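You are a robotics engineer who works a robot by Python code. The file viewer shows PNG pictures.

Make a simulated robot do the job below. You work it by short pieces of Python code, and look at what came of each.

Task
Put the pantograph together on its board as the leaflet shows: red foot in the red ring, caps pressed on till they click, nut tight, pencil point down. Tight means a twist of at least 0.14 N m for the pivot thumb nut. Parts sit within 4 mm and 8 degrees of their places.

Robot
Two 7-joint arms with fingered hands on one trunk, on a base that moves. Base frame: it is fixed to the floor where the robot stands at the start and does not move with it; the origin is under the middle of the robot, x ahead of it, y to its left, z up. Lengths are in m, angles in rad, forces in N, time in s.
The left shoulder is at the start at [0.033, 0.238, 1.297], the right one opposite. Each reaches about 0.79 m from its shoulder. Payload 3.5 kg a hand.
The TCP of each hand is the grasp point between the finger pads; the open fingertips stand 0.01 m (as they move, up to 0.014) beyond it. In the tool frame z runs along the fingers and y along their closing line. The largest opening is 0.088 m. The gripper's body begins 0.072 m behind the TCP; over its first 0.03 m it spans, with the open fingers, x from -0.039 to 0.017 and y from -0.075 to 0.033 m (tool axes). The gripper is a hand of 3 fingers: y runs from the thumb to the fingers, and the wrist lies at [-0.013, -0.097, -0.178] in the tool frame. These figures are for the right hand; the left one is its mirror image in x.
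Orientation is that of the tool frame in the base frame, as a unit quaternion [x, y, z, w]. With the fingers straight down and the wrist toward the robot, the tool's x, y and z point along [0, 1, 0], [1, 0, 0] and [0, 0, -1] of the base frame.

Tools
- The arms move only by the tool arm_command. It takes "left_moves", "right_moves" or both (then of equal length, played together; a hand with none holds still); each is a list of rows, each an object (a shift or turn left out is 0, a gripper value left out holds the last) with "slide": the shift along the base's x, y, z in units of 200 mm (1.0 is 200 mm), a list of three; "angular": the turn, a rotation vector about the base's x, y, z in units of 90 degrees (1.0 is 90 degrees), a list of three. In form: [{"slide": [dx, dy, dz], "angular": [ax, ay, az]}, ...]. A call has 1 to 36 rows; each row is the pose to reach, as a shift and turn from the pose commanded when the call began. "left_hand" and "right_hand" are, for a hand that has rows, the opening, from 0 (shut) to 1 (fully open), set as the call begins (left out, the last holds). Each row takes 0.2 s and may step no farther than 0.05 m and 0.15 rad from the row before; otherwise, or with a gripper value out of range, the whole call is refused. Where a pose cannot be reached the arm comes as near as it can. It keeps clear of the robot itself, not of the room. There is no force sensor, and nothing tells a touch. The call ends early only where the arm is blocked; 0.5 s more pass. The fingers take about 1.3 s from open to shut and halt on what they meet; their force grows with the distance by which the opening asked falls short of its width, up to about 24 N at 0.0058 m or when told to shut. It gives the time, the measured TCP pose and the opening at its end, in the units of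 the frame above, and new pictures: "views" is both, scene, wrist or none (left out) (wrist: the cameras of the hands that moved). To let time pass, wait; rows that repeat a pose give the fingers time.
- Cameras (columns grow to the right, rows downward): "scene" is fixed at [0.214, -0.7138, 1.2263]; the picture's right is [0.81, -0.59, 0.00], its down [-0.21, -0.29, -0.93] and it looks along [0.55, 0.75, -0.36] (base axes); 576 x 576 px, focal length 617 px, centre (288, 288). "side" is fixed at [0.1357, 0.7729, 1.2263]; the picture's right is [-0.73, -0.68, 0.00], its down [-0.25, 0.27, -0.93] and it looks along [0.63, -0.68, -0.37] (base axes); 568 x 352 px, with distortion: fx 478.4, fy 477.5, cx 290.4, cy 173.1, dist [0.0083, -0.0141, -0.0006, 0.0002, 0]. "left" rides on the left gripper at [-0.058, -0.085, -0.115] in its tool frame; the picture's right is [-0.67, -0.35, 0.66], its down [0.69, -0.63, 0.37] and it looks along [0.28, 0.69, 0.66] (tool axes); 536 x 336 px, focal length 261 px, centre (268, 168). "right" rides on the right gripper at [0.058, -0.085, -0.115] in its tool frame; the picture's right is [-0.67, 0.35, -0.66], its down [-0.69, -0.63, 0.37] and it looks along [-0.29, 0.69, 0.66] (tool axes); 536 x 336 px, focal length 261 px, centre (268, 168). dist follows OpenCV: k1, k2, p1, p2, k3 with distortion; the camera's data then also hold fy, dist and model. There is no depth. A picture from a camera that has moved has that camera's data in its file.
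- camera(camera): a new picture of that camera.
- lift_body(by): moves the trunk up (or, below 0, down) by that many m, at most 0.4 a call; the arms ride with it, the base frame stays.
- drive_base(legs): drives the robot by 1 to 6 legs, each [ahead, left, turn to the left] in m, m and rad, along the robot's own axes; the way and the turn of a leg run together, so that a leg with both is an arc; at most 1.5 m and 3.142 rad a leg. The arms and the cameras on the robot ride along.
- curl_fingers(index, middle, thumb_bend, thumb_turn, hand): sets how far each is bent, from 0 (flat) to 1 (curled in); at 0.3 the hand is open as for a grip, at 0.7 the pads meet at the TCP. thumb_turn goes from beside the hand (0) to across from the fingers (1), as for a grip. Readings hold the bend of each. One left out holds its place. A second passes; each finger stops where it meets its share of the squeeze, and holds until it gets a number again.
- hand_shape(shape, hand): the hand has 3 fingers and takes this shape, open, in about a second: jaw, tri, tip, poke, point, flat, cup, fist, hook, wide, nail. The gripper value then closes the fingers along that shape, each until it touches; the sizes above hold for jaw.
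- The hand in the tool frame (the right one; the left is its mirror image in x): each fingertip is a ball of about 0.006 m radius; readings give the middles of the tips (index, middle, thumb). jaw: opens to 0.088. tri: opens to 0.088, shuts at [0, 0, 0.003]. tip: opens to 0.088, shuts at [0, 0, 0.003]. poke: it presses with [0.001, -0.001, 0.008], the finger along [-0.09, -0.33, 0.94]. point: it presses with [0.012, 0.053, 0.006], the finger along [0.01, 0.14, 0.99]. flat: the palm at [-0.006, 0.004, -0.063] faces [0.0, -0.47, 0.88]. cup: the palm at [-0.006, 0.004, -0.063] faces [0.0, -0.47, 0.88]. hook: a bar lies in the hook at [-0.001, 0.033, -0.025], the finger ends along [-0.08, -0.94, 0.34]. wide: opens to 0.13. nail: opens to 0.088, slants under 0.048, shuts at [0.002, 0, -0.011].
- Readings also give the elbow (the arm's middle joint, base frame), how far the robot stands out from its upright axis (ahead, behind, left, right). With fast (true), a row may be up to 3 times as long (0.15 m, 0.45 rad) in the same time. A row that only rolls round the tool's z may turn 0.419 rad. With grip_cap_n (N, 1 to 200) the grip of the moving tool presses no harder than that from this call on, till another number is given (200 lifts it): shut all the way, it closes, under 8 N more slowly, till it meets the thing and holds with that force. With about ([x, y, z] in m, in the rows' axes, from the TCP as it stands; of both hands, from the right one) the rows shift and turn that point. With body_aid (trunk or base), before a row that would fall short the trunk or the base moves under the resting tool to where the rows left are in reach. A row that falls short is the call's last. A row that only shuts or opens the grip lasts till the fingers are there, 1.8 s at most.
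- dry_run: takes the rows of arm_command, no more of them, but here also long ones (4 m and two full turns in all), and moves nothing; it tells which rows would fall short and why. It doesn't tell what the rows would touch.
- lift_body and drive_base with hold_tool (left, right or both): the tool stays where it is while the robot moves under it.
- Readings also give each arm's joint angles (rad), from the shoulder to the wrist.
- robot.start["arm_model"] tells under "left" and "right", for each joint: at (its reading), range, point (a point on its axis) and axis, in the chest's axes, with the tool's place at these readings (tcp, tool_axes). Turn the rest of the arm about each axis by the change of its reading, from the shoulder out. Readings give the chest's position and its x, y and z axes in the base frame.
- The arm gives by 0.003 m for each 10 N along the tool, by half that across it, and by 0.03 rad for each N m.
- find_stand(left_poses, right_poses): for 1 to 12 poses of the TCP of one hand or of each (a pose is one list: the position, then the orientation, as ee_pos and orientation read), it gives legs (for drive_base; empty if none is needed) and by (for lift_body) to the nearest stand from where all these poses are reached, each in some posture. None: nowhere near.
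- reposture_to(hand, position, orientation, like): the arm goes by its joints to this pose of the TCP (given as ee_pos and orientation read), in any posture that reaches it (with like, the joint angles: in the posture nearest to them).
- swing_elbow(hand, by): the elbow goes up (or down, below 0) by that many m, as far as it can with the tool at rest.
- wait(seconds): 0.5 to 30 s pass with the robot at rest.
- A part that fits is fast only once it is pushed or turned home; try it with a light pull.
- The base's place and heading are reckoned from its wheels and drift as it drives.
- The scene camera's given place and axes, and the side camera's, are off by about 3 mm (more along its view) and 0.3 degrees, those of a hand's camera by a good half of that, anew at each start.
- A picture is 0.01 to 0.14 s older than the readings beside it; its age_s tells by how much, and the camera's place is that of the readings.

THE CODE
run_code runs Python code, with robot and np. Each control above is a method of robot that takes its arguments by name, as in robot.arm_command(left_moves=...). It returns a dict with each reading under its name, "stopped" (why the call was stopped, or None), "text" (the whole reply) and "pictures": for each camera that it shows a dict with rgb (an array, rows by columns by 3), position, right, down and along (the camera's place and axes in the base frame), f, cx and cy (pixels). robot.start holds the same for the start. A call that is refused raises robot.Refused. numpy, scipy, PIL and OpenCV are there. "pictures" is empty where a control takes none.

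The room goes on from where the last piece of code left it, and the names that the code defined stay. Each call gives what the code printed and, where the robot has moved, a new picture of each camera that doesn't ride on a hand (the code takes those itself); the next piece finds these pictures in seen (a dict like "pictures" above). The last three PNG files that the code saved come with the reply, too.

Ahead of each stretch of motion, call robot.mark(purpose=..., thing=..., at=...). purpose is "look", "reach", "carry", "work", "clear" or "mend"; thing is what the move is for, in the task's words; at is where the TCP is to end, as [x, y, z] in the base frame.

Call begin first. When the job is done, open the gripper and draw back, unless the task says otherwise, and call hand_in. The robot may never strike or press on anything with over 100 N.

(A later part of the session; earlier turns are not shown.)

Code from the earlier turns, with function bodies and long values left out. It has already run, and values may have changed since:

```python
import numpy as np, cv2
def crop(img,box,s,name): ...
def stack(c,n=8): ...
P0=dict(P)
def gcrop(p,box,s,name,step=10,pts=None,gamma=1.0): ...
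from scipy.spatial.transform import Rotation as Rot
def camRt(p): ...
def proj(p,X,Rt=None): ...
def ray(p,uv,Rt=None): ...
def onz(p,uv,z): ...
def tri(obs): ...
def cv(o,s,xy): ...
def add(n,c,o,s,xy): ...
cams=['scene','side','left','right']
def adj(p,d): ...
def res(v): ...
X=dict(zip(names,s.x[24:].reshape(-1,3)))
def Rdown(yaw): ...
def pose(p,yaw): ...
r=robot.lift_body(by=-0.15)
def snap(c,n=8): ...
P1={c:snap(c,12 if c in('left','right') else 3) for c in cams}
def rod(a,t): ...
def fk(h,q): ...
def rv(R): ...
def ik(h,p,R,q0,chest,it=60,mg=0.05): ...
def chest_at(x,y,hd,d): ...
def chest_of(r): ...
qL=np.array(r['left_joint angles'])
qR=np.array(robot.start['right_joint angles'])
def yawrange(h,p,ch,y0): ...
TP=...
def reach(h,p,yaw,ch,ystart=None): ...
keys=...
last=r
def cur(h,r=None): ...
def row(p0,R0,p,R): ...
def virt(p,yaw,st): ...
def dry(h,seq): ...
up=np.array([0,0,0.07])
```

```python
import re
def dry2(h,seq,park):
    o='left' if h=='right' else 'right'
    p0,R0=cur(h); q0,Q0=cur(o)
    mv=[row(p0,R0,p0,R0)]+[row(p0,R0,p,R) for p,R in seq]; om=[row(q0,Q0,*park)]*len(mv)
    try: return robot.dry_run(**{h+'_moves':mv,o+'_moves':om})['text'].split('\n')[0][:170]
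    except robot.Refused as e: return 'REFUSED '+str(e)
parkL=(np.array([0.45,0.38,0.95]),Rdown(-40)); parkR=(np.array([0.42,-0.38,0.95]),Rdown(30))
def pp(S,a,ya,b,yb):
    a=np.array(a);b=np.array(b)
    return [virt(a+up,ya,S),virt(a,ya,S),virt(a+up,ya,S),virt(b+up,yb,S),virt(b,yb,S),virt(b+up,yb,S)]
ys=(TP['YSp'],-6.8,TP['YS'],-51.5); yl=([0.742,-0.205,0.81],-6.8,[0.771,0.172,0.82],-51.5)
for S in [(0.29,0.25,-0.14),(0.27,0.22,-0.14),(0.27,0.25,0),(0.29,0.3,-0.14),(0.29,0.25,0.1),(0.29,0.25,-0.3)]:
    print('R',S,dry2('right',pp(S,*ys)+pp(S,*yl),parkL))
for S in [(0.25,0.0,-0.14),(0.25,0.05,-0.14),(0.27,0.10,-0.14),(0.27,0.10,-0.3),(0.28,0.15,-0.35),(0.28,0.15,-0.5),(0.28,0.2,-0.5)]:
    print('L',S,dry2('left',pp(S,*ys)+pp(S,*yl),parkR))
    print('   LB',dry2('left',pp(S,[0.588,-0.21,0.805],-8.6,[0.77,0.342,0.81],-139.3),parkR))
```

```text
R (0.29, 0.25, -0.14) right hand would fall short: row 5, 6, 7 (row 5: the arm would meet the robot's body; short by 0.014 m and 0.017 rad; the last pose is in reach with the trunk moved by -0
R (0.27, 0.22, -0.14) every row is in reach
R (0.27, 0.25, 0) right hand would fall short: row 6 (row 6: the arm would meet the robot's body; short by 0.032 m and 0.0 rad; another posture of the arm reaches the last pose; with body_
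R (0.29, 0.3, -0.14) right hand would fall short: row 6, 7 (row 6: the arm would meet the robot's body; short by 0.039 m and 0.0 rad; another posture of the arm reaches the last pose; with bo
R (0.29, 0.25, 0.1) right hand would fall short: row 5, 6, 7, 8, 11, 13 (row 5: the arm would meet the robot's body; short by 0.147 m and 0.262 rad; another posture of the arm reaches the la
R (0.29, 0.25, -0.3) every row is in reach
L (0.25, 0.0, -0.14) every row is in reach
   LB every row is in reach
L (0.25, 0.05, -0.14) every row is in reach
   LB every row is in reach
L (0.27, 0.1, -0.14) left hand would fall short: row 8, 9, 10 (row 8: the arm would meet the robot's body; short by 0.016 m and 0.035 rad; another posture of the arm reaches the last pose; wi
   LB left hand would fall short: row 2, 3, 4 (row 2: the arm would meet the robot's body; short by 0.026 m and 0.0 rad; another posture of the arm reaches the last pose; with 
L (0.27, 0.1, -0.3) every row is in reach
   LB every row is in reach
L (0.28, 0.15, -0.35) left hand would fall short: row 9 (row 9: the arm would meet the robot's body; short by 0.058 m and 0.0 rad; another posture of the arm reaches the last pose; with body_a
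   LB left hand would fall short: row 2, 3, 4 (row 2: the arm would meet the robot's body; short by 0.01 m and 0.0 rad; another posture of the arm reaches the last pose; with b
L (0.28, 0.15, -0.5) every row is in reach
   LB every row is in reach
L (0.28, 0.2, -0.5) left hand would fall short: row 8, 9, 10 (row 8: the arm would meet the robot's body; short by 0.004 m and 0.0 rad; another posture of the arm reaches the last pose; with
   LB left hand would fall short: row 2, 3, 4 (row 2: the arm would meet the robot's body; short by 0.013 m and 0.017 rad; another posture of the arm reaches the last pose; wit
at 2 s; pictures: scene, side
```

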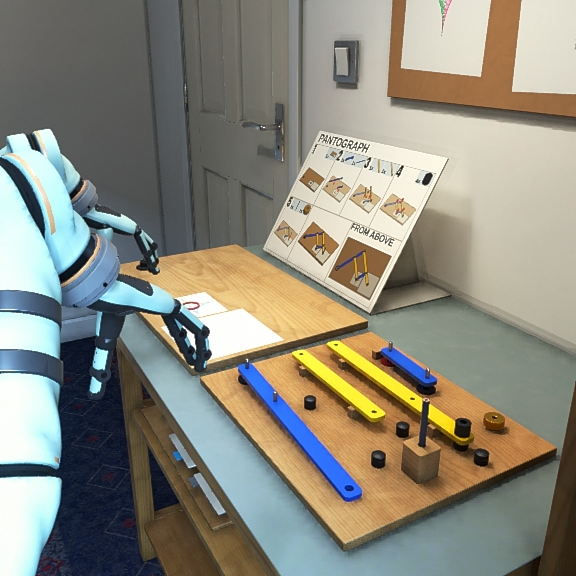

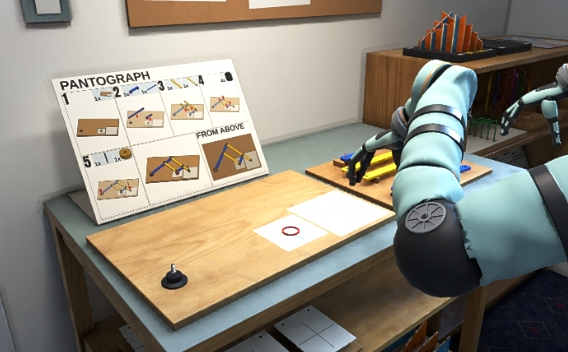

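```python
caps=[onz(P0['scene'],cv((190,320),3.5,xy),0.805) for xy in [(420,272),(744,364),(659,466),(1020,460)]]
print(np.array(caps))
for S in [(0.25,0.04,-0.14),(0.26,0.06,-0.2),(0.24,0.03,-0.2),(0.26,0.03,-0.14),(0.26,0.07,-0.14)]:
    print(S)
    print('  LB',dry2('left',pp(S,[0.575,-0.22,0.805],-4,[0.785,0.355,0.81],-146),parkR))
    print('  Y',dry2('left',pp(S,*ys)+pp(S,[0.742,-0.225,0.81],-2,[0.771,0.172,0.82],-51.5),parkR))
    print('  SB',dry2('right',pp(S,TP['SBp'],-10,TP['SB'],40.7),parkL))
    for k in 'ABO': print('  ',k,dry2('right',pp(S,caps[0],20,TP[k],55),parkL)[:90],'|',dry2('left',pp(S,caps[0],-40,TP[k],-30),parkR)[:90])
    print('  nutL',dry2('left',pp(S,TP['nut'],-50,TP['O'],0),parkR))
```

```text
[[ 0.6385 -0.1792  0.805 ]
 [ 0.6911 -0.2909  0.805 ]
 [ 0.6284 -0.3146  0.805 ]
 [ 0.7229 -0.3803  0.805 ]]
(0.25, 0.04, -0.14)
  LB every row is in reach
  Y every row is in reach
  SB every row is in reach
   A right hand would fall short: row 5, 6, 7 (row 5: the arm would meet the robot's body; shor | every row is in reach
   B right hand would fall short: row 5, 6, 7 (row 5: the arm is stretched; short by 0.046 m an | every row is in reach
   O right hand would fall short: row 5, 6, 7 (row 5: the arm would meet the robot's body; shor | every row is in reach
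  nutL left hand would fall short: row 2, 3, 4, 5 (row 2: the arm would meet the robot's body; short by 0.088 m and 0.157 rad; another posture of the arm reaches the last pose; 
(0.26, 0.06, -0.2)
  LB every row is in reach
  Y every row is in reach
  SB every row is in reach
   A right hand would fall short: row 5, 6, 7 (row 5: the arm would meet the robot's body; shor | every row is in reach
   B right hand would fall short: row 5, 6, 7 (row 5: the arm is stretched; short by 0.043 m an | every row is in reach
   O right hand would fall short: row 5, 6, 7 (row 5: the arm would meet the robot's body; shor | every row is in reach
  nutL left hand would fall short: row 2, 3, 4, 5 (row 2: the arm is stretched; short by 0.083 m and 0.122 rad; another posture of the arm reaches the last pose; with body_aid t
(0.24, 0.03, -0.2)
  LB every row is in reach
  Y every row is in reach
  SB every row is in reach
   A right hand would fall short: row 5, 6, 7 (row 5: the arm would meet the robot's body; shor | every row is in reach
   B right hand would fall short: row 5, 6, 7 (row 5: the arm is stretched; short by 0.083 m an | every row is in reach
   O right hand would fall short: row 5, 6, 7 (row 5: the arm would meet the robot's body; shor | every row is in reach
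  nutL left hand would fall short: row 2, 3, 4, 5 (row 2: the arm is stretched; short by 0.064 m and 0.105 rad; another posture of the arm reaches the last pose; with body_aid t
(0.26, 0.03, -0.14)
  LB every row is in reach
  Y every row is in reach
  SB every row is in reach
   A right hand would fall short: row 5, 6, 7 (row 5: the arm would meet the robot's body; shor | every row is in reach
   B right hand would fall short: row 5, 6, 7 (row 5: the arm is stretched; short by 0.044 m an | every row is in reach
   O right hand would fall short: row 5, 6, 7 (row 5: the arm would meet the robot's body; shor | every row is in reach
  nutL left hand would fall short: row 2, 3, 4, 5 (row 2: the arm is stretched; short by 0.072 m and 0.122 rad; another posture of the arm reaches the last pose; with body_aid t
(0.26, 0.07, -0.14)
  LB left hand would fall short: row 2, 3, 4 (row 2: the arm would meet the robot's body; short by 0.016 m and 0.0 rad; another posture of the arm reaches the last pose; with 
  Y left hand would fall short: row 8, 9, 10 (row 8: the arm would meet the robot's body; short by 0.016 m and 0.035 rad; another posture of the arm reaches the last pose; wi
  SB every row is in reach
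   A right hand would fall short: row 5, 6, 7 (row 5: the arm would meet the robot's body; shor | every row is in reach
   B right hand would fall short: row 5, 6, 7 (row 5: the arm is stretched; short by 0.018 m an | every row is in reach
   O right hand would fall short: row 5, 6, 7 (row 5: the arm would meet the robot's body; shor | every row is in reach
  nutL left hand would fall short: row 2, 3, 4, 5 (row 2: the arm would meet the robot's body; short by 0.114 m and 0.175 rad; another posture of the arm reaches the last pose;
at 2 s; pictures: scene, side
```

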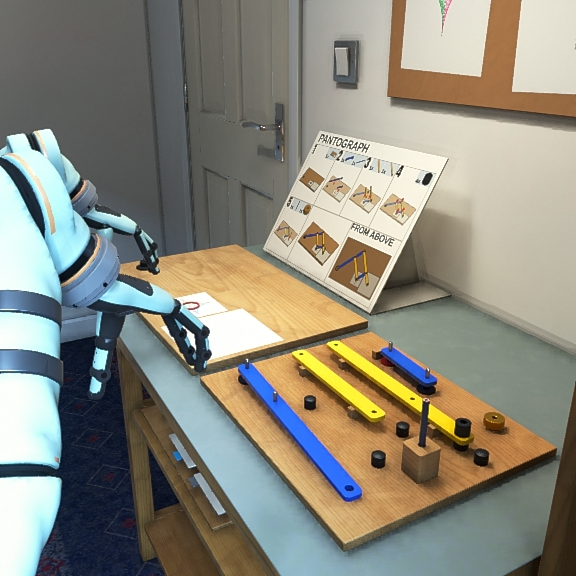

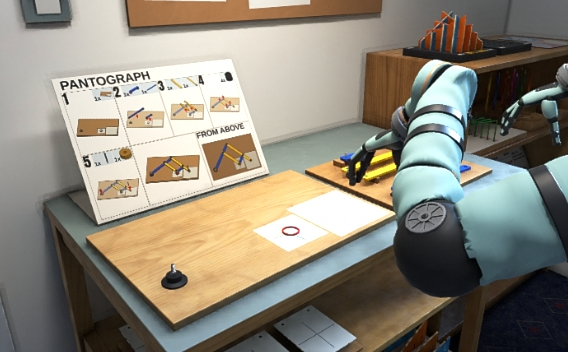

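```python
robot.mark(purpose='reach',thing='long blue bar',at=[0.588,-0.21,0.805])
last=robot.drive_base(legs=[[0.244,0.058,-0.16]])
print(last['text'])
P2={c:snap(c,12 if c in('left','right') else 3) for c in cams}
gcrop(P2['left'],(0,0,536,336),2.5,'a.png',step=50); gcrop(P2['right'],(0,0,536,336),2.5,'b.png',step=50)
```

```text
time: 4.8
left_ee_pos: [0.7894, 0.0792, 0.9034]
left_orientation: [0.762, 0.648, 0.001, -0.001]
left_grip_width: 0.0879
left_shape: jaw
left_bend: [0.3, 0.3, 0.3, 0.97]
left_fingertips: [[-0.0046, 0.0487, 0.0016], [0.0096, 0.0507, 0.0031], [-0.0003, -0.0506, 0.0007]]
left_joint angles: [0.942, 0.714, -0.689, 1.991, 1.22, -2.019, 1.707]
left_elbow: [0.6048, 0.3625, 0.9934]
right_ee_pos: [0.6178, -0.2538, 0.9363]
right_orientation: [0.762, 0.648, 0.001, -0.002]
right_grip_width: 0.0877
right_shape: jaw
right_bend: [0.3, 0.3, 0.3, 0.97]
right_fingertips: [[0.0051, 0.0492, 0.0019], [-0.0099, 0.0502, 0.0027], [-0.0001, -0.0496, 0.0016]]
right_joint angles: [0.494, 0.695, -0.147, 2.492, 1.602, -2.567, 1.801]
right_elbow: [0.3753, -0.4069, 0.9231]
trunk travel left (down, up): [-0.214, 0.24]
robot x, y, heading: [0.2535, 0.0376, -0.162]
stands out: [0.588, 0.265, 0.454, 0.487]
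chest position: [0.2719, 0.0303, 1.1363]
chest axes: [[0.9751, -0.1579, -0.1556], [0.1599, 0.9871, 0.0003], [0.1536, -0.0252, 0.9878]]
at 5 s; pictures: scene, side, a.png, b.png
```

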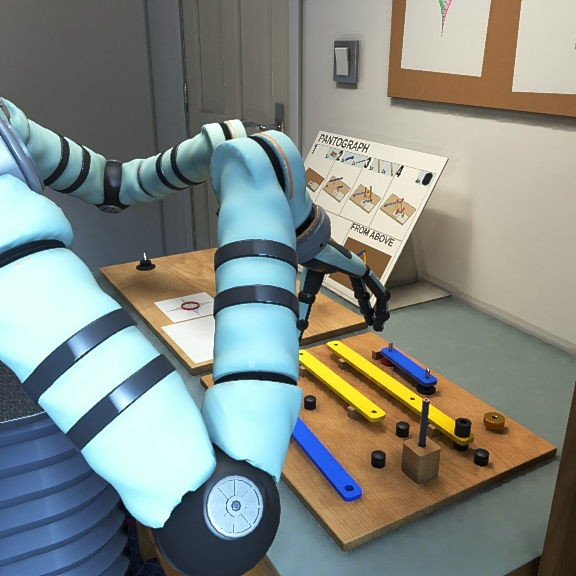

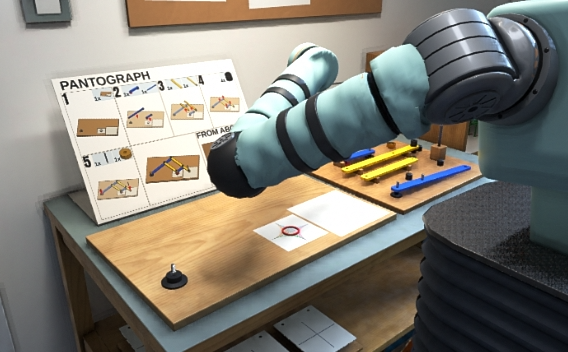

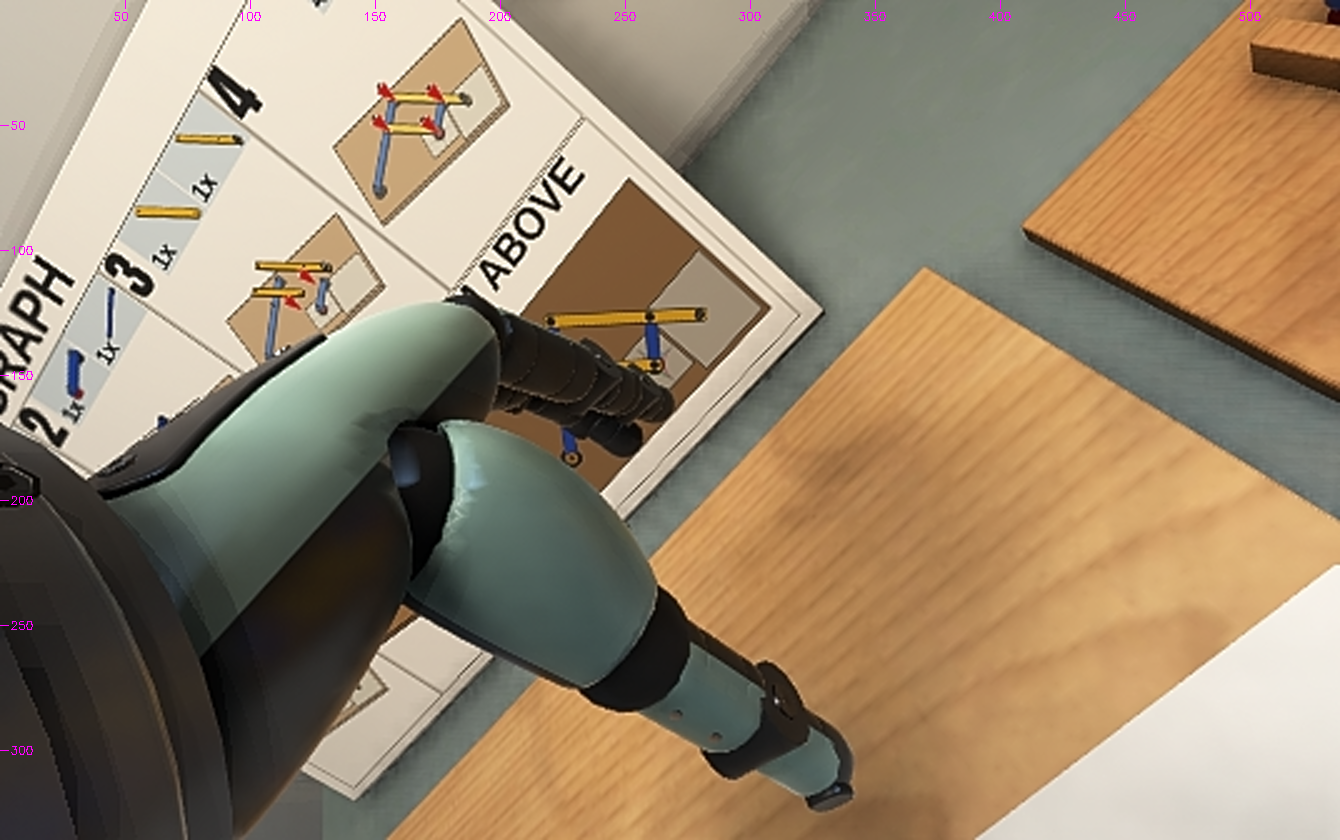

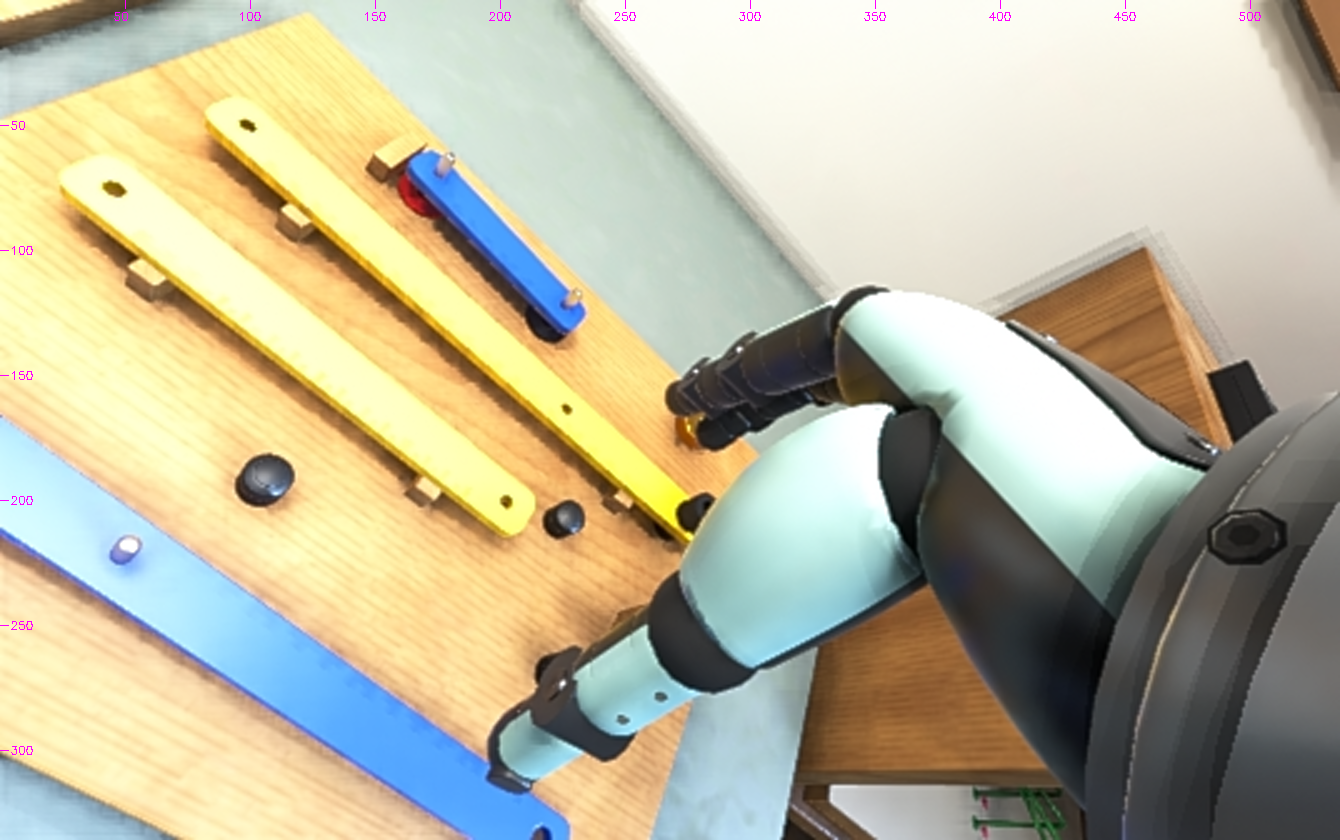

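```python
for h in('left','right'):
    for PP,rr in((P0,robot.start),(P1,r),(P2,last)):
        p,R=cur(h,rr); Rc,t=camRt(PP[h]); print(h,R.T@(t-p),(Rc@R).ravel())
    pp_=robot.start['pictures']; print(pp_.keys())
for i in range(3): print(robot.camera(camera='left')['pictures']['left']['position'])
print(repr(last['left_orientation']),repr(last['left_ee_pos']),repr(P2['left']['position'][0]),repr(P2['left']['right'][0]))
gcrop(P2['right'],(10,30,130,130),10,'a.png'); gcrop(P2['right'],(140,45,260,145),10,'b.png'); gcrop(P2['right'],(20,160,140,260),10,'c.png')
```

```text
left [-0.0568 -0.0845 -0.1135] [-0.6692 -0.3499  0.6555  0.6868 -0.628   0.3659  0.2836  0.6951  0.6606]
left [-0.0563 -0.0844 -0.1141] [-0.6692 -0.3483  0.6564  0.6861 -0.6289  0.3657  0.2855  0.6951  0.6598]
left [-0.0582 -0.0845 -0.1152] [-0.6713 -0.3475  0.6546  0.684  -0.6305  0.3668  0.2853  0.694   0.661 ]
dict_keys(['scene', 'right', 'left', 'side'])
right [ 0.0577 -0.0844 -0.1167] [-0.6706  0.3484 -0.6549 -0.6851 -0.6293  0.3669 -0.2843  0.6947  0.6607]
right [ 0.0602 -0.0854 -0.1161] [-0.667   0.3495 -0.658  -0.6877 -0.6285  0.3633 -0.2866  0.6948  0.6596]
right [ 0.0585 -0.0852 -0.1169] [-0.6689  0.3489 -0.6564 -0.6853 -0.6314  0.3628 -0.2879  0.6925  0.6615]
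dict_keys(['scene', 'right', 'left', 'side'])
[0.6966 0.035  1.0185]
[0.6966 0.035  1.0185]
[0.6966 0.035  1.0185]
[0.762, 0.648, 0.001, -0.001] [0.7894, 0.0792, 0.9034] np.float64(0.6966) np.float64(-0.4507)
at 5 s; pictures: a.png, b.png, c.png
```

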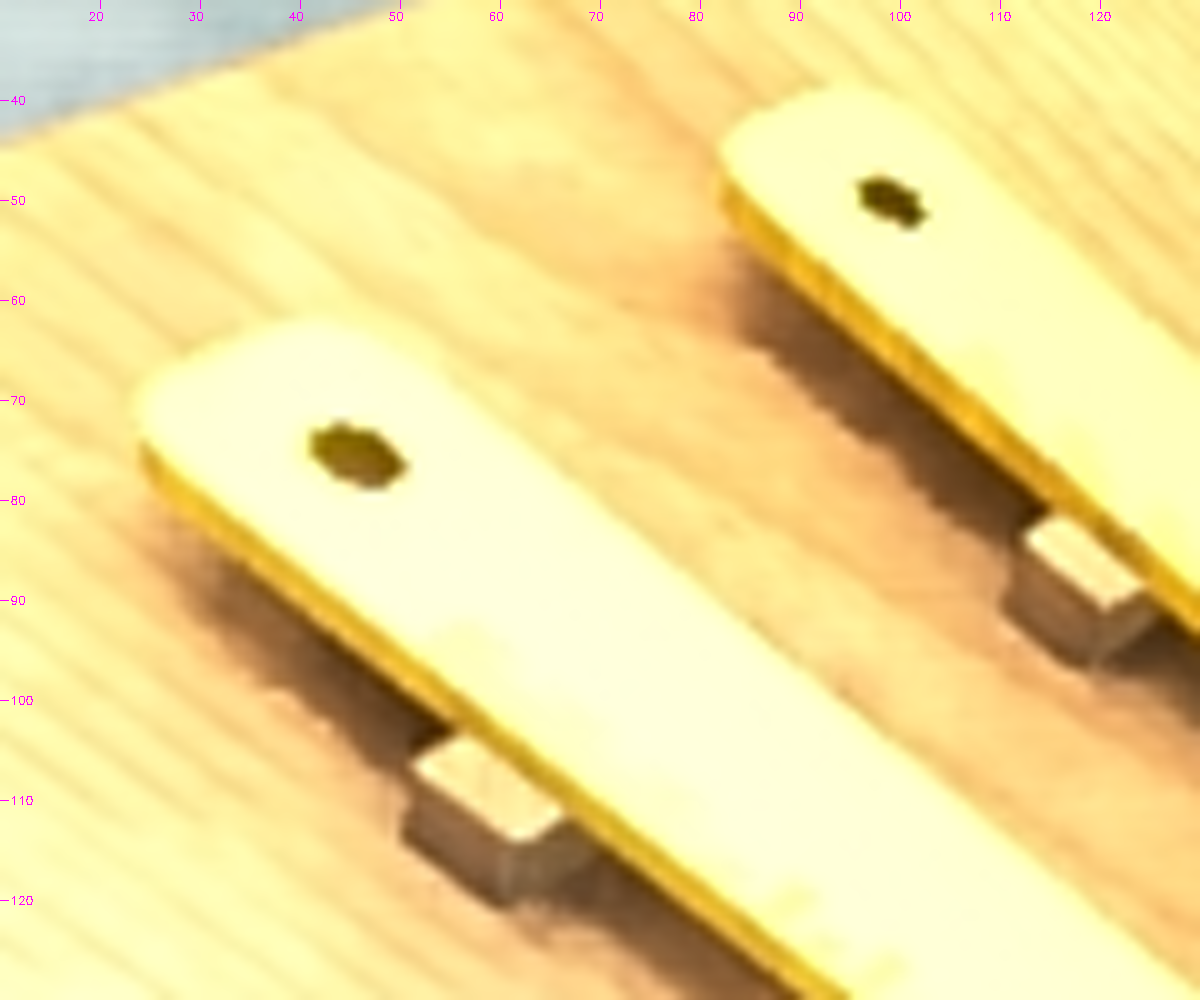

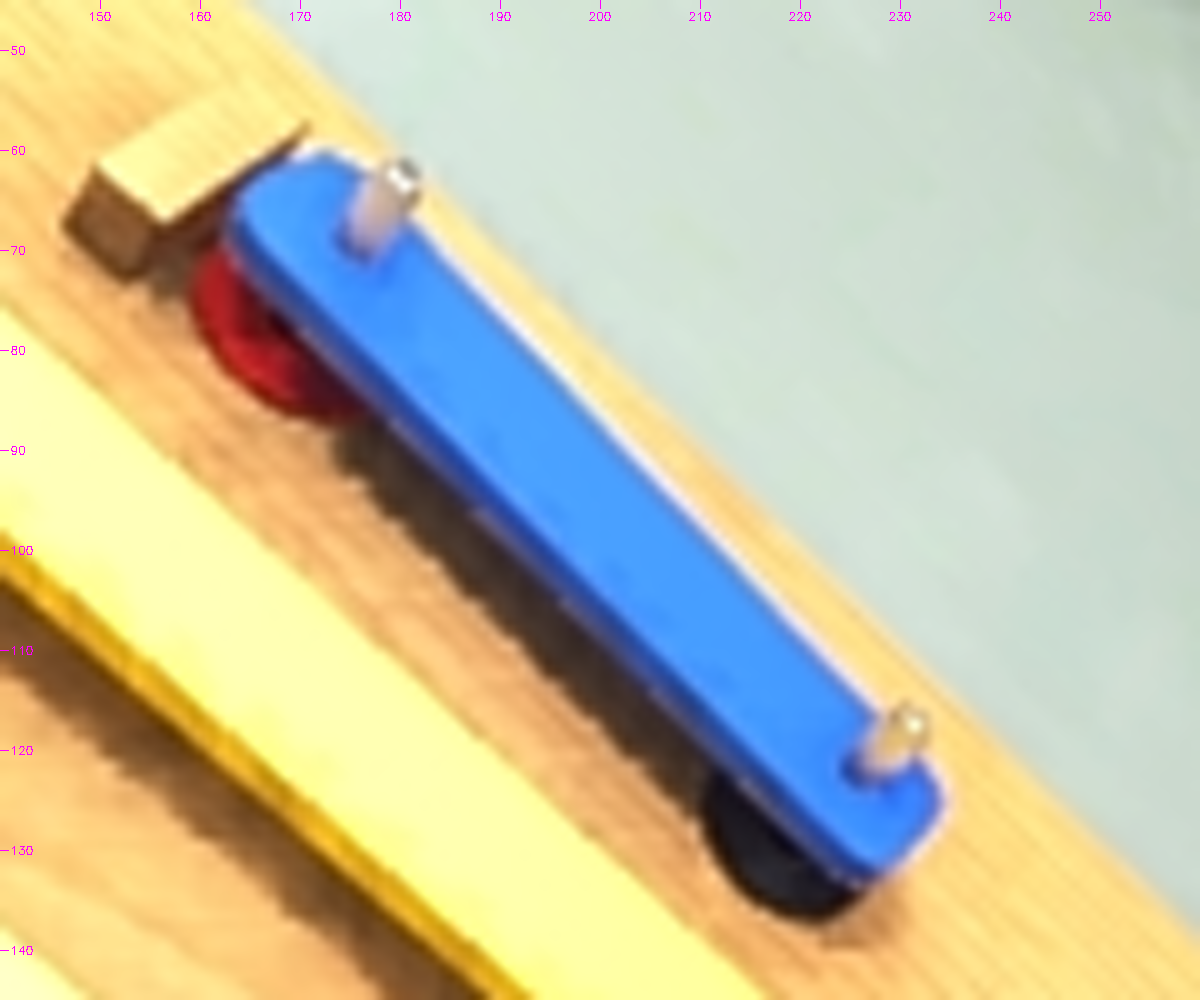

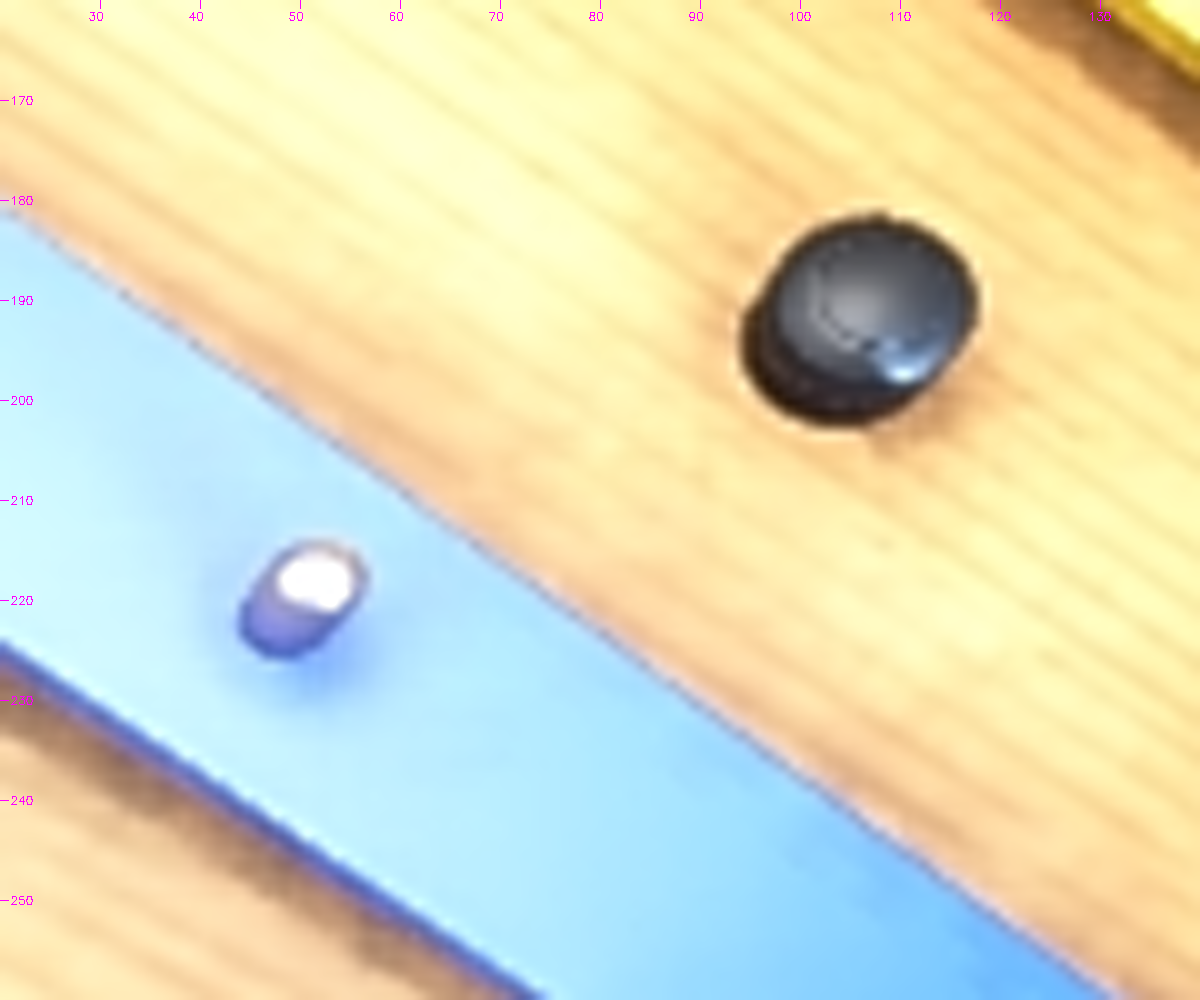

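```python
src=r'''
import numpy as np, cv2
from scipy.spatial.transform import Rotation as Rot
from scipy.ndimage import map_coordinates, gaussian_filter1d
V={}      # all parameters: name -> np.array or float
PRI={}    # name -> (mean, sigma)
def T6(v):  # x y z yaw pitch roll
    T=np.eye(4); cz,sz,cy,sy,cx,sx=np.cos(v[3]),np.sin(v[3]),np.cos(v[4]),np.sin(v[4]),np.cos(v[5]),np.sin(v[5])
    T[:3,:3]=[[cz*cy,cz*sy*sx-sz*cx,cz*sy*cx+sz*sx],[sz*cy,sz*sy*sx+cz*cx,sz*sy*cx-cz*sx],[-sy,cy*sx,cy*cx]]; T[:3,3]=v[:3]; return T
def v6(T): return np.r_[T[:3,3],Rot.from_matrix(T[:3,:3]).as_euler('ZYX')]
def inv(T):
    I=np.eye(4); I[:3,:3]=T[:3,:3].T; I[:3,3]=-T[:3,:3].T@T[:3,3]; return I
def ap(T,X): return np.asarray(X)@T[:3,:3].T+T[:3,3]
def given(p):
    if 'Tg' not in p:
        R=np.array([p['right'],p['down'],p['along']],float); U,_,Vt=np.linalg.svd(R); T=np.eye(4); T[:3,:3]=(U@Vt).T; T[:3,3]=p['position']; p['Tg']=T
    return p['Tg']
def camT(p):
    T=given(p)
    if p['cam'] in('left','right'):
        if 'id' in p: T=T@T6(V['n_'+p['id']])
        if p.get('G'): T=T6(V[p['G']])@T
    return T@T6(V['m_'+p['cam']])
def projT(p,T,X):
    c=(np.asarray(X,float)-T[:3,3])@T[:3,:3]; x=c[...,0]/c[...,2]; y=c[...,1]/c[...,2]
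    if 'dist' in p:
        k1,k2,p1,p2,k3=p['dist']; r2=x*x+y*y; d=1+k1*r2+k2*r2*r2
        x,y=x*d+2*p1*x*y+p2*(r2+2*x*x), y*d+p1*(r2+2*y*y)+2*p2*x*y
    return np.stack([p['f']*x+p['cx'],p.get('fy',p['f'])*y+p['cy']],-1)
def pj(p,X): return projT(p,camT(p),X)
def rayT(p,uv):
    T=camT(p); x=(uv[0]-p['cx'])/p['f']; y=(uv[1]-p['cy'])/p.get('fy',p['f'])
    if 'dist' in p: x,y=cv2.undistortPoints(np.array([[[x,y]]]),np.eye(3),np.array(p['dist']))[0,0]
    d=T[:3,:3]@np.array([x,y,1.]); return T[:3,3],d/np.linalg.norm(d)
def atz(p,uv,z):
    t,d=rayT(p,uv); return t+d*(z-t[2])/d[2]
def triv(obs):
    A=np.zeros((3,3));b=np.zeros(3)
    for p,uv in obs:
        t,d=rayT(p,uv); M=np.eye(3)-np.outer(d,d); A+=M;b+=M@t
    return np.linalg.solve(A,b)
# ---- geometry: prims ('s',p0,p1,tag) ('c',cx,cy,r,z,a0,a1,tag) ('y',cx,cy,r,z0,z1,tag); solids ('b',lo,hi) ('y',cx,cy,r,z0,z1)
def rect(x0,x1,y0,y1,z,tag): 
    c=[(x0,y0,z),(x1,y0,z),(x1,y1,z),(x0,y1,z)]; return [('s',c[i],c[(i+1)%4],tag) for i in range(4)]
def circ(x,y,r,z,tag): return [('c',x,y,r,z,0,2*np.pi,tag)]
def cyl(x,y,r,z0,z1,tag,top=True,bot=True):
    return [('y',x,y,r,z0,z1,tag)]+(circ(x,y,r,z1,tag) if top else [])+(circ(x,y,r,z0,tag) if bot else [])
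def bar(L,d,tag):
    w=d['w']/2;e=d['e'];rc=d['rc'];P=[];h=np.pi/2
    for z,tg in((0,tag+'top'),(-d['t'],tag+'bot')):
        P+=[('s',(-e+rc,-w,z),(L+e-rc,-w,z),tg),('s',(-e+rc,w,z),(L+e-rc,w,z),tg),('s',(-e,-w+rc,z),(-e,w-rc,z),tg),('s',(L+e,-w+rc,z),(L+e,w-rc,z),tg)]
        P+=[('c',L+e-rc,w-rc,rc,z,0,h,tg),('c',-e+rc,w-rc,rc,z,h,2*h,tg),('c',-e+rc,-w+rc,rc,z,2*h,3*h,tg),('c',L+e-rc,-w+rc,rc,z,3*h,4*h,tg)]
    S=[('b',(-e+rc,-w,-d['t']),(L+e-rc,w,0)),('b',(-e,-w+rc,-d['t']),(L+e,w-rc,0))]+[('y',x,y,rc,-d['t'],0) for x in(-e+rc,L+e-rc) for y in(-w+rc,w-rc)]
    return P,S
def pin(x,d):
    return cyl(x,0,d['rp'],0,d['hp']-0.002,'pin',top=False),[('y',x,0,d['rp'],0,d['hp'])]
def foot(x,d,tag='foot'):
    return cyl(x,0,d['rf'],-d['hf'],-d['hf']+0.002,tag),[('y',x,0,d['rf'],-d['hf'],-d['hf']+0.002),('y',x,0,0.005,-d['hf'],-0.003)]
def cat(*a): return sum((x[0] for x in a),[]),sum((x[1] for x in a),[])
def geo(kind,d):
    a,b=d['a'],d['b']
    if kind=='LB': return cat(bar(a+b,d,'b'),pin(a,d),pin(a+b,d),foot(a+b,d),(circ(0,0,d['rH'],0,'hole'),[]))
    if kind=='SB': return cat(bar(b,d,'b'),pin(0,d),pin(b,d),foot(0,d),foot(b,d))
    if kind=='YS': return cat(bar(a,d,'y'),(circ(0,0,d['rh'],0,'hole')+circ(a,0,d['rh'],0,'hole'),[]))
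    if kind=='YL': return cat(bar(a+b,d,'y'),(circ(0,0,d['rh'],0,'hole')+circ(a,0,d['rh'],0,'hole')+cyl(a+b,0,d['rs'],0,d['hs'],'sleeve'),[('y',a+b,0,d['rs'],-0.02,d['hs'])]))
    if kind=='board':
        P=rect(d['bx0'],d['bx1'],d['by0'],d['by1'],0,'board')+rect(d['px0'],d['px1'],d['py0'],d['py1'],d['pz'],'paper')+rect(d['sx0'],d['sx1'],d['sy0'],d['sy1'],d['pz'],'paper')
        P+=circ(d['ringx'],d['ringy'],d['rr1'],d['ringz'],'ring')+circ(d['ringx'],d['ringy'],d['rr0'],d['ringz'],'ring')
        P+=cyl(0,0,d['r1'],0,d['h1'],'piv')+cyl(0,0,d['r2'],d['h1'],d['h2'],'piv',bot=False)+cyl(0,0,d['r3'],d['h2']+0.006,d['h3']-0.002,'stud',False,False)
        S=[('b',(d['bx0'],d['by0'],-0.012),(d['bx1'],d['by1'],0)),('y',0,0,d['r1'],0,d['h1']),('y',0,0,d['r2'],0,d['h2']),('y',0,0,d['r3'],0,d['h3'])]
        return P,S
    if kind=='tray': return rect(0,d['tx'],-d['ty'],0,0,'tray'),[('b',(0,-d['ty'],-0.01),(d['tx'],0,0))]
    if kind=='cap': return cyl(0,0,d['rcap'],0,d['hcap'],'cap'),[('y',0,0,d['rcap'],0,d['hcap'])]
    if kind=='nut': return cyl(0,0,d['rn'],d['hn0'],d['hn1'],'nut')+circ(0,0,d['rnh'],d['hn1'],'hole'),[('y',0,0,d['rn'],d['hn0'],d['hn1'])]
    if kind=='pen': return cyl(0,0,d['rpen'],-0.045,0,'pen',bot=False),[('y',0,0,d['rpen'],-0.08,0)]
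    if kind=='blk': return rect(-d['bw'],d['bw'],-d['bw'],d['bw'],0,'blk'),[('b',(-d['bw'],-d['bw'],-0.04),(d['bw'],d['bw'],0))]
def dims(): return {k[2:]:float(v[0]) for k,v in V.items() if k.startswith('d_')}
def kindof(key): return key.split('@')[0].rstrip('0123456789')
def objT(p,key):
    T=T6(V[key]); 
    if '@L' in key or '@R' in key:
        h='left' if '@L' in key else 'right'; q=p if p['cam']==h else p['with'][h]
        return camT(q)@inv(MN[h])@FLIP@T
    if key.endswith('~'): return T6(V['board@'])@T
    return T
FLIP=np.eye(4); FLIP[:3,:3]=[[0,1,0],[1,0,0],[0,0,-1]]   # upright hand frame: X=tool y, Y=tool x, Z up
MN={}
def evalp(pr,u):
    if pr[0]=='s':
        a=np.array(pr[1]);b=np.array(pr[2]); return a+(b-a)*u[:,:1],np.tile((b-a)/np.linalg.norm(b-a),(len(u),1))
    if pr[0]=='c':
        an=u[:,0]; return np.stack([pr[1]+pr[3]*np.cos(an),pr[2]+pr[3]*np.sin(an),pr[4]+0*an],1),np.stack([-np.sin(an),np.cos(an),0*an],1)
    an=u[:,0]; return np.stack([pr[1]+pr[3]*np.cos(an),pr[2]+pr[3]*np.sin(an),pr[4]+(pr[5]-pr[4])*u[:,1]],1),np.tile([0,0,1.],(len(u),1))
def hits(S,X,c,grow=-0.00015):
    D=c-X; hit=np.zeros(len(X),bool); D=np.where(np.abs(D)<1e-9,1e-9,D)
    for s in S:
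        if s[0]=='b':
            t0=(np.array(s[1])-grow-X)/D;t1=(np.array(s[2])+grow-X)/D; lo=np.minimum(t0,t1).max(1);hi=np.maximum(t0,t1).min(1)
        else:
            o=X[:,:2]-[s[1],s[2]];A=(D[:,:2]**2).sum(1);B=(o*D[:,:2]).sum(1);C=(o*o).sum(1)-(s[3]+grow)**2;q=B*B-A*C; sq=np.sqrt(np.maximum(q,0))
            z0=(s[4]-grow-X[:,2])/D[:,2];z1=(s[5]+grow-X[:,2])/D[:,2]
            lo=np.maximum((-B-sq)/A,np.minimum(z0,z1));hi=np.where(q>0,np.minimum((-B+sq)/A,np.maximum(z0,z1)),-9)
        hit|=(hi>np.maximum(lo,0))&(lo<1)
    return hit
def samples(p,key,sp=2.0,tags=None):
    d=dims(); P,S=geo(kindof(key),d); To=objT(p,key); Tc=camT(p); c=ap(inv(To),Tc[:3,3]); idx=[];U=[]
    for i,pr in enumerate(P):
        if tags is not None and not tags(key,pr[-1]): continue
        if pr[0]=='s':
            m=(np.array(pr[1])+pr[2])/2; L=np.linalg.norm(np.subtract(pr[1],pr[2])); n=int(np.clip(L*p['f']/np.linalg.norm(c-m)/sp/(2.5 if L>0.05 else 1),2,70)); u=np.c_[(np.arange(n)+.5)/n,np.zeros(n)]
        elif pr[0]=='c':
            n=int(np.clip(pr[3]*(pr[6]-pr[5])*p['f']/np.linalg.norm(c-[pr[1],pr[2],pr[4]])/sp*1.5,2,60)); u=np.c_[pr[5]+(pr[6]-pr[5])*(np.arange(n)+.5)/n,np.zeros(n)]
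        else:
            v=c[:2]-[pr[1],pr[2]]; r=np.linalg.norm(v)
            if r<pr[3]*1.5: continue
            n=int(np.clip((pr[5]-pr[4])*p['f']*r/np.linalg.norm(c-[pr[1],pr[2],pr[4]])**2/sp*1.5,1,30)); a0=np.arctan2(v[1],v[0]);da=np.arccos(pr[3]/r); s=(np.arange(n)+.5)/n
            u=np.r_[np.c_[a0+da+0*s,s],np.c_[a0-da+0*s,s]]
        idx.append(i);U.append(u)
    if not idx: return None
    def ev(dd):
        PP=geo(kindof(key),dd)[0]; o=[evalp(PP[i],u) for i,u in zip(idx,U)]; return np.vstack([x[0] for x in o]),np.vstack([x[1] for x in o])
    X,Tn=ev(d); tg=np.array(sum(([P[i][-1]]*len(u) for i,u in zip(idx,U)),[]))
    W=ap(To,X); ok=~hits(S,X,c)
    for k2 in p['objs']:
        if k2==key: continue
        I=inv(objT(p,k2)); k2k=kindof(k2)
        ok&=~hits(geo(k2k,d)[1],ap(I,W),ap(I,Tc[:3,3]),-0.002 if k2k in('board','tray') else (-0.0003 if k2k in('LB','SB','YS','YL') and kindof(key) in('cap','nut') else p.get('grow',0.0007)))
    ok&=((W-Tc[:3,3])@Tc[:3,2])>0.03
    uv=projT(p,Tc,W); H,Wd=p['rgb'].shape[:2]; ok&=(uv[:,0]>4)&(uv[:,0]<Wd-4)&(uv[:,1]>4)&(uv[:,1]<H-4)
    if p.get('mask') is not None:
        ii=np.clip(uv,0,[Wd-1,H-1]).astype(int); ok&=~p['mask'][ii[:,1],ii[:,0]]
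    if not ok.any(): return None
    t=projT(p,Tc,ap(To,X+Tn*1e-4))-uv; t/=np.linalg.norm(t,axis=1)[:,None]+1e-12
    return dict(p=p,key=key,X=X[ok],uv=uv[ok],t=t[ok],tag=tg[ok],ev=lambda dd:ev(dd)[0][ok],d0=d)
def measure(s,rng=2.0,thr=8):
    p=s['p']; img=p['rgb'].astype(np.float32); n=np.c_[-s['t'][:,1],s['t'][:,0]]; st=0.25; k=np.arange(-rng-2,rng+2.01,st)
    prof=0
    for a in(-0.6,0,0.6):
        q=s['uv'][:,None,:]+k[None,:,None]*n[:,None,:]+a*s['t'][:,None,:]-0.5
        prof=prof+cv2.remap(img,q[...,0].astype(np.float32),q[...,1].astype(np.float32),cv2.INTER_CUBIC,borderMode=cv2.BORDER_REPLICATE)/3
    g=gaussian_filter1d(prof,0.5/st,axis=1,order=1)/st
    gl=g.mean(2,keepdims=True); gm=np.sqrt(((g-gl)**2).sum(2)*2+(gl[...,0]**2)*2)
    ins=np.abs(k)<=rng; pk=np.zeros_like(gm,bool); pk[:,1:-1]=(gm[:,1:-1]>=gm[:,:-2])&(gm[:,1:-1]>gm[:,2:]); pk&=ins[None]
    sc=np.where(pk,gm*np.exp(-0.5*(k/rng*1.2)**2)[None],0); j=np.clip(sc.argmax(1),1,len(k)-2); r=np.arange(len(j))
    a,b,c=gm[r,j-1],gm[r,j],gm[r,j+1]; off=k[j]+st*0.5*(a-c)/np.minimum(a-2*b+c,-1e-6)
    s['ok']=(sc.max(1)>0)&(b>thr); s['n']=n; s['q']=s['uv']+np.where(s['ok'],off,0)[:,None]*n; s['w']=np.minimum(b/30,1)*s['ok']; return s
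def fit(views,free,rngs=(3,2,1.5,1.2),tags=None,extra=None,sig=0.5,verbose=True,sp=2.0):
    # free: dict name -> indices (None: all)
    fl=[(k,i) for k,ii in free.items() for i in (range(len(V[k])) if ii is None else ii)]; fd=[k for k in free if k.startswith('d_')]
    for rng in rngs:
        G=[]
        for p in views:
            for key in p['objs']:
                if key in p.get('skip',()): continue
                s=samples(p,key,sp,tags)
                if s is None: continue
                measure(s,rng*p.get('rs',1)); s['B']={}
                for k in fd:
                    dd=dict(s['d0']); dd[k[2:]]+=1e-4; B=(s['ev'](dd)-s['X'])/1e-4
                    if np.abs(B).max()>1e-6: s['B'][k]=B
                deps={key,'m_'+p['cam'],'n_'+p.get('id',''),p.get('G')}|set(s['B'])
                if key.endswith('~'): deps.add('board@')
                for h,q in p.get('with',{}).items():
                    if '@'+h[0].upper() in key: deps|={'m_'+h,'n_'+q.get('id',''),q.get('G')}
                s['deps']=deps; G.append(s)
        def rs(s):
            X=s['X']
            for k,B in s['B'].items(): X=X+B*(V[k][0]-s['d0'][k[2:]])
            return ((pj(s['p'],ap(objT(s['p'],s['key']),X))-s['q'])*s['n']).sum(1)
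        for it in range(3):
            Hs=np.zeros((len(fl),len(fl)));g=np.zeros(len(fl))
            for s in G:
                r=rs(s); cols=[j for j,(k,i) in enumerate(fl) if k in s['deps']]
                s['r']=r
                if not cols: continue
                J=np.zeros((len(r),len(cols)))
                for c_,j in enumerate(cols):
                    k,i=fl[j]; V[k][i]+=1e-6; J[:,c_]=(rs(s)-r)/1e-6; V[k][i]-=1e-6
                w=s['w']*s['p'].get('wt',1)/(1+(r/(0.3*rng))**2)/sig**2
                Hs[np.ix_(cols,cols)]+=J.T@(J*w[:,None]); g[cols]+=J.T@(w*r)
            for j,(k,i) in enumerate(fl):
                if k in PRI:
                    m,sg=PRI[k]; sg=np.broadcast_to(sg,np.shape(V[k])); Hs[j,j]+=1/sg[i]**2; g[j]+=(V[k][i]-m[i])/sg[i]**2
                Hs[j,j]+=1/0.01**2 if i<3 else 1/0.1**2
            if extra is not None:
                r=np.array(extra()); J=np.zeros((len(r),len(fl)))
                for j,(k,i) in enumerate(fl):
                    V[k][i]+=1e-6; J[:,j]=(np.array(extra())-r)/1e-6; V[k][i]-=1e-6
                Hs+=J.T@J; g+=J.T@r
            dx=-np.linalg.solve(Hs,g)
            for j,(k,i) in enumerate(fl): V[k][i]+=dx[j]
    sd=np.sqrt(np.diag(np.linalg.inv(Hs))); SD={}
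    for j,(k,i) in enumerate(fl): SD.setdefault(k,np.zeros(len(V[k])))[i]=sd[j]
    if verbose:
        for p in views:
            print(' ',p.get('id',p['cam']),' '.join('%s:%d/%.2f'%(s['key'],s['ok'].sum(),np.median(np.abs(rs(s)[s['ok']]))) for s in G if s['p'] is p and s['ok'].any()))
    return G,SD
def show(p,box,sc,name=None,keys=None,gamma=1.0,pts=None,over=True):
    x0,y0,x1,y1=[int(v) for v in box]; H,W=p['rgb'].shape[:2]
    sub=cv2.copyMakeBorder(p['rgb'],200,200,200,200,cv2.BORDER_CONSTANT)[y0+200:y1+200,x0+200:x1+200]
    if gamma!=1: sub=(255*(sub/255.)**gamma).astype(np.uint8)
    im=np.ascontiguousarray(cv2.resize(sub,None,fx=sc,fy=sc,interpolation=cv2.INTER_CUBIC))
    step=10 if sc>4 else 50
    for x in range((x0//step+1)*step,x1,step):
        X=int((x-x0)*sc); cv2.line(im,(X,0),(X,8),(255,0,255),1); cv2.putText(im,str(x),(X-12,20),0,0.38,(255,0,255),1)
    for y in range((y0//step+1)*step,y1,step):
        Y=int((y-y0)*sc); cv2.line(im,(0,Y),(8,Y),(255,0,255),1); cv2.putText(im,str(y),(10,Y+4),0,0.38,(255,0,255),1)
    def dot(q,col,r): cv2.circle(im,(int(round((q[0]-x0)*sc*16-8)),int(round((q[1]-y0)*sc*16-8))),r,col,-1,cv2.LINE_AA,4)
    if over:
        for key in (keys if keys is not None else p.get('objs',[])):
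            s=samples(p,key,1.5)
            if s is not None:
                for q in s['uv']: dot(q,(255,0,0),18 if sc>4 else 12)
    if pts is not None:
        for q in pts: dot(q,(0,255,0),28)
    if name:
        cv2.imwrite(name,im[...,::-1])
    return im
'''
open('fitlib.py','w').write(src); exec(src)
p=P2['right']; p.pop('Rt',None)
for nm,uv,z in [('YS1',(45.7,75.5),0.812),('YL1',(99,50),0.812),('YS2',(202.5,200.8),0.812),('YL2',(226.7,163.7),0.812),('pinA',(51.7,218),0.8207)]: print(nm,onz(p,uv,z)-X[nm])
print(np.linalg.norm(onz(p,(41.2,74),.812)-onz(p,(50.5,77),.812)), onz(p,(57,101),.812),onz(p,(70,79),.812))
```

```text
YS1 [ 0.0022 -0.0016  0.0003]
YL1 [ 0.0024 -0.0015 -0.    ]
YS2 [ 0.0029 -0.0023 -0.0002]
YL2 [ 0.003  -0.0025  0.0002]
pinA [ 0.0025 -0.0025  0.    ]
0.00612708167220696 [ 0.6823 -0.1088  0.812 ] [ 0.7081 -0.1013  0.812 ]
at 5 s; pictures: none, as the robot has not moved
```

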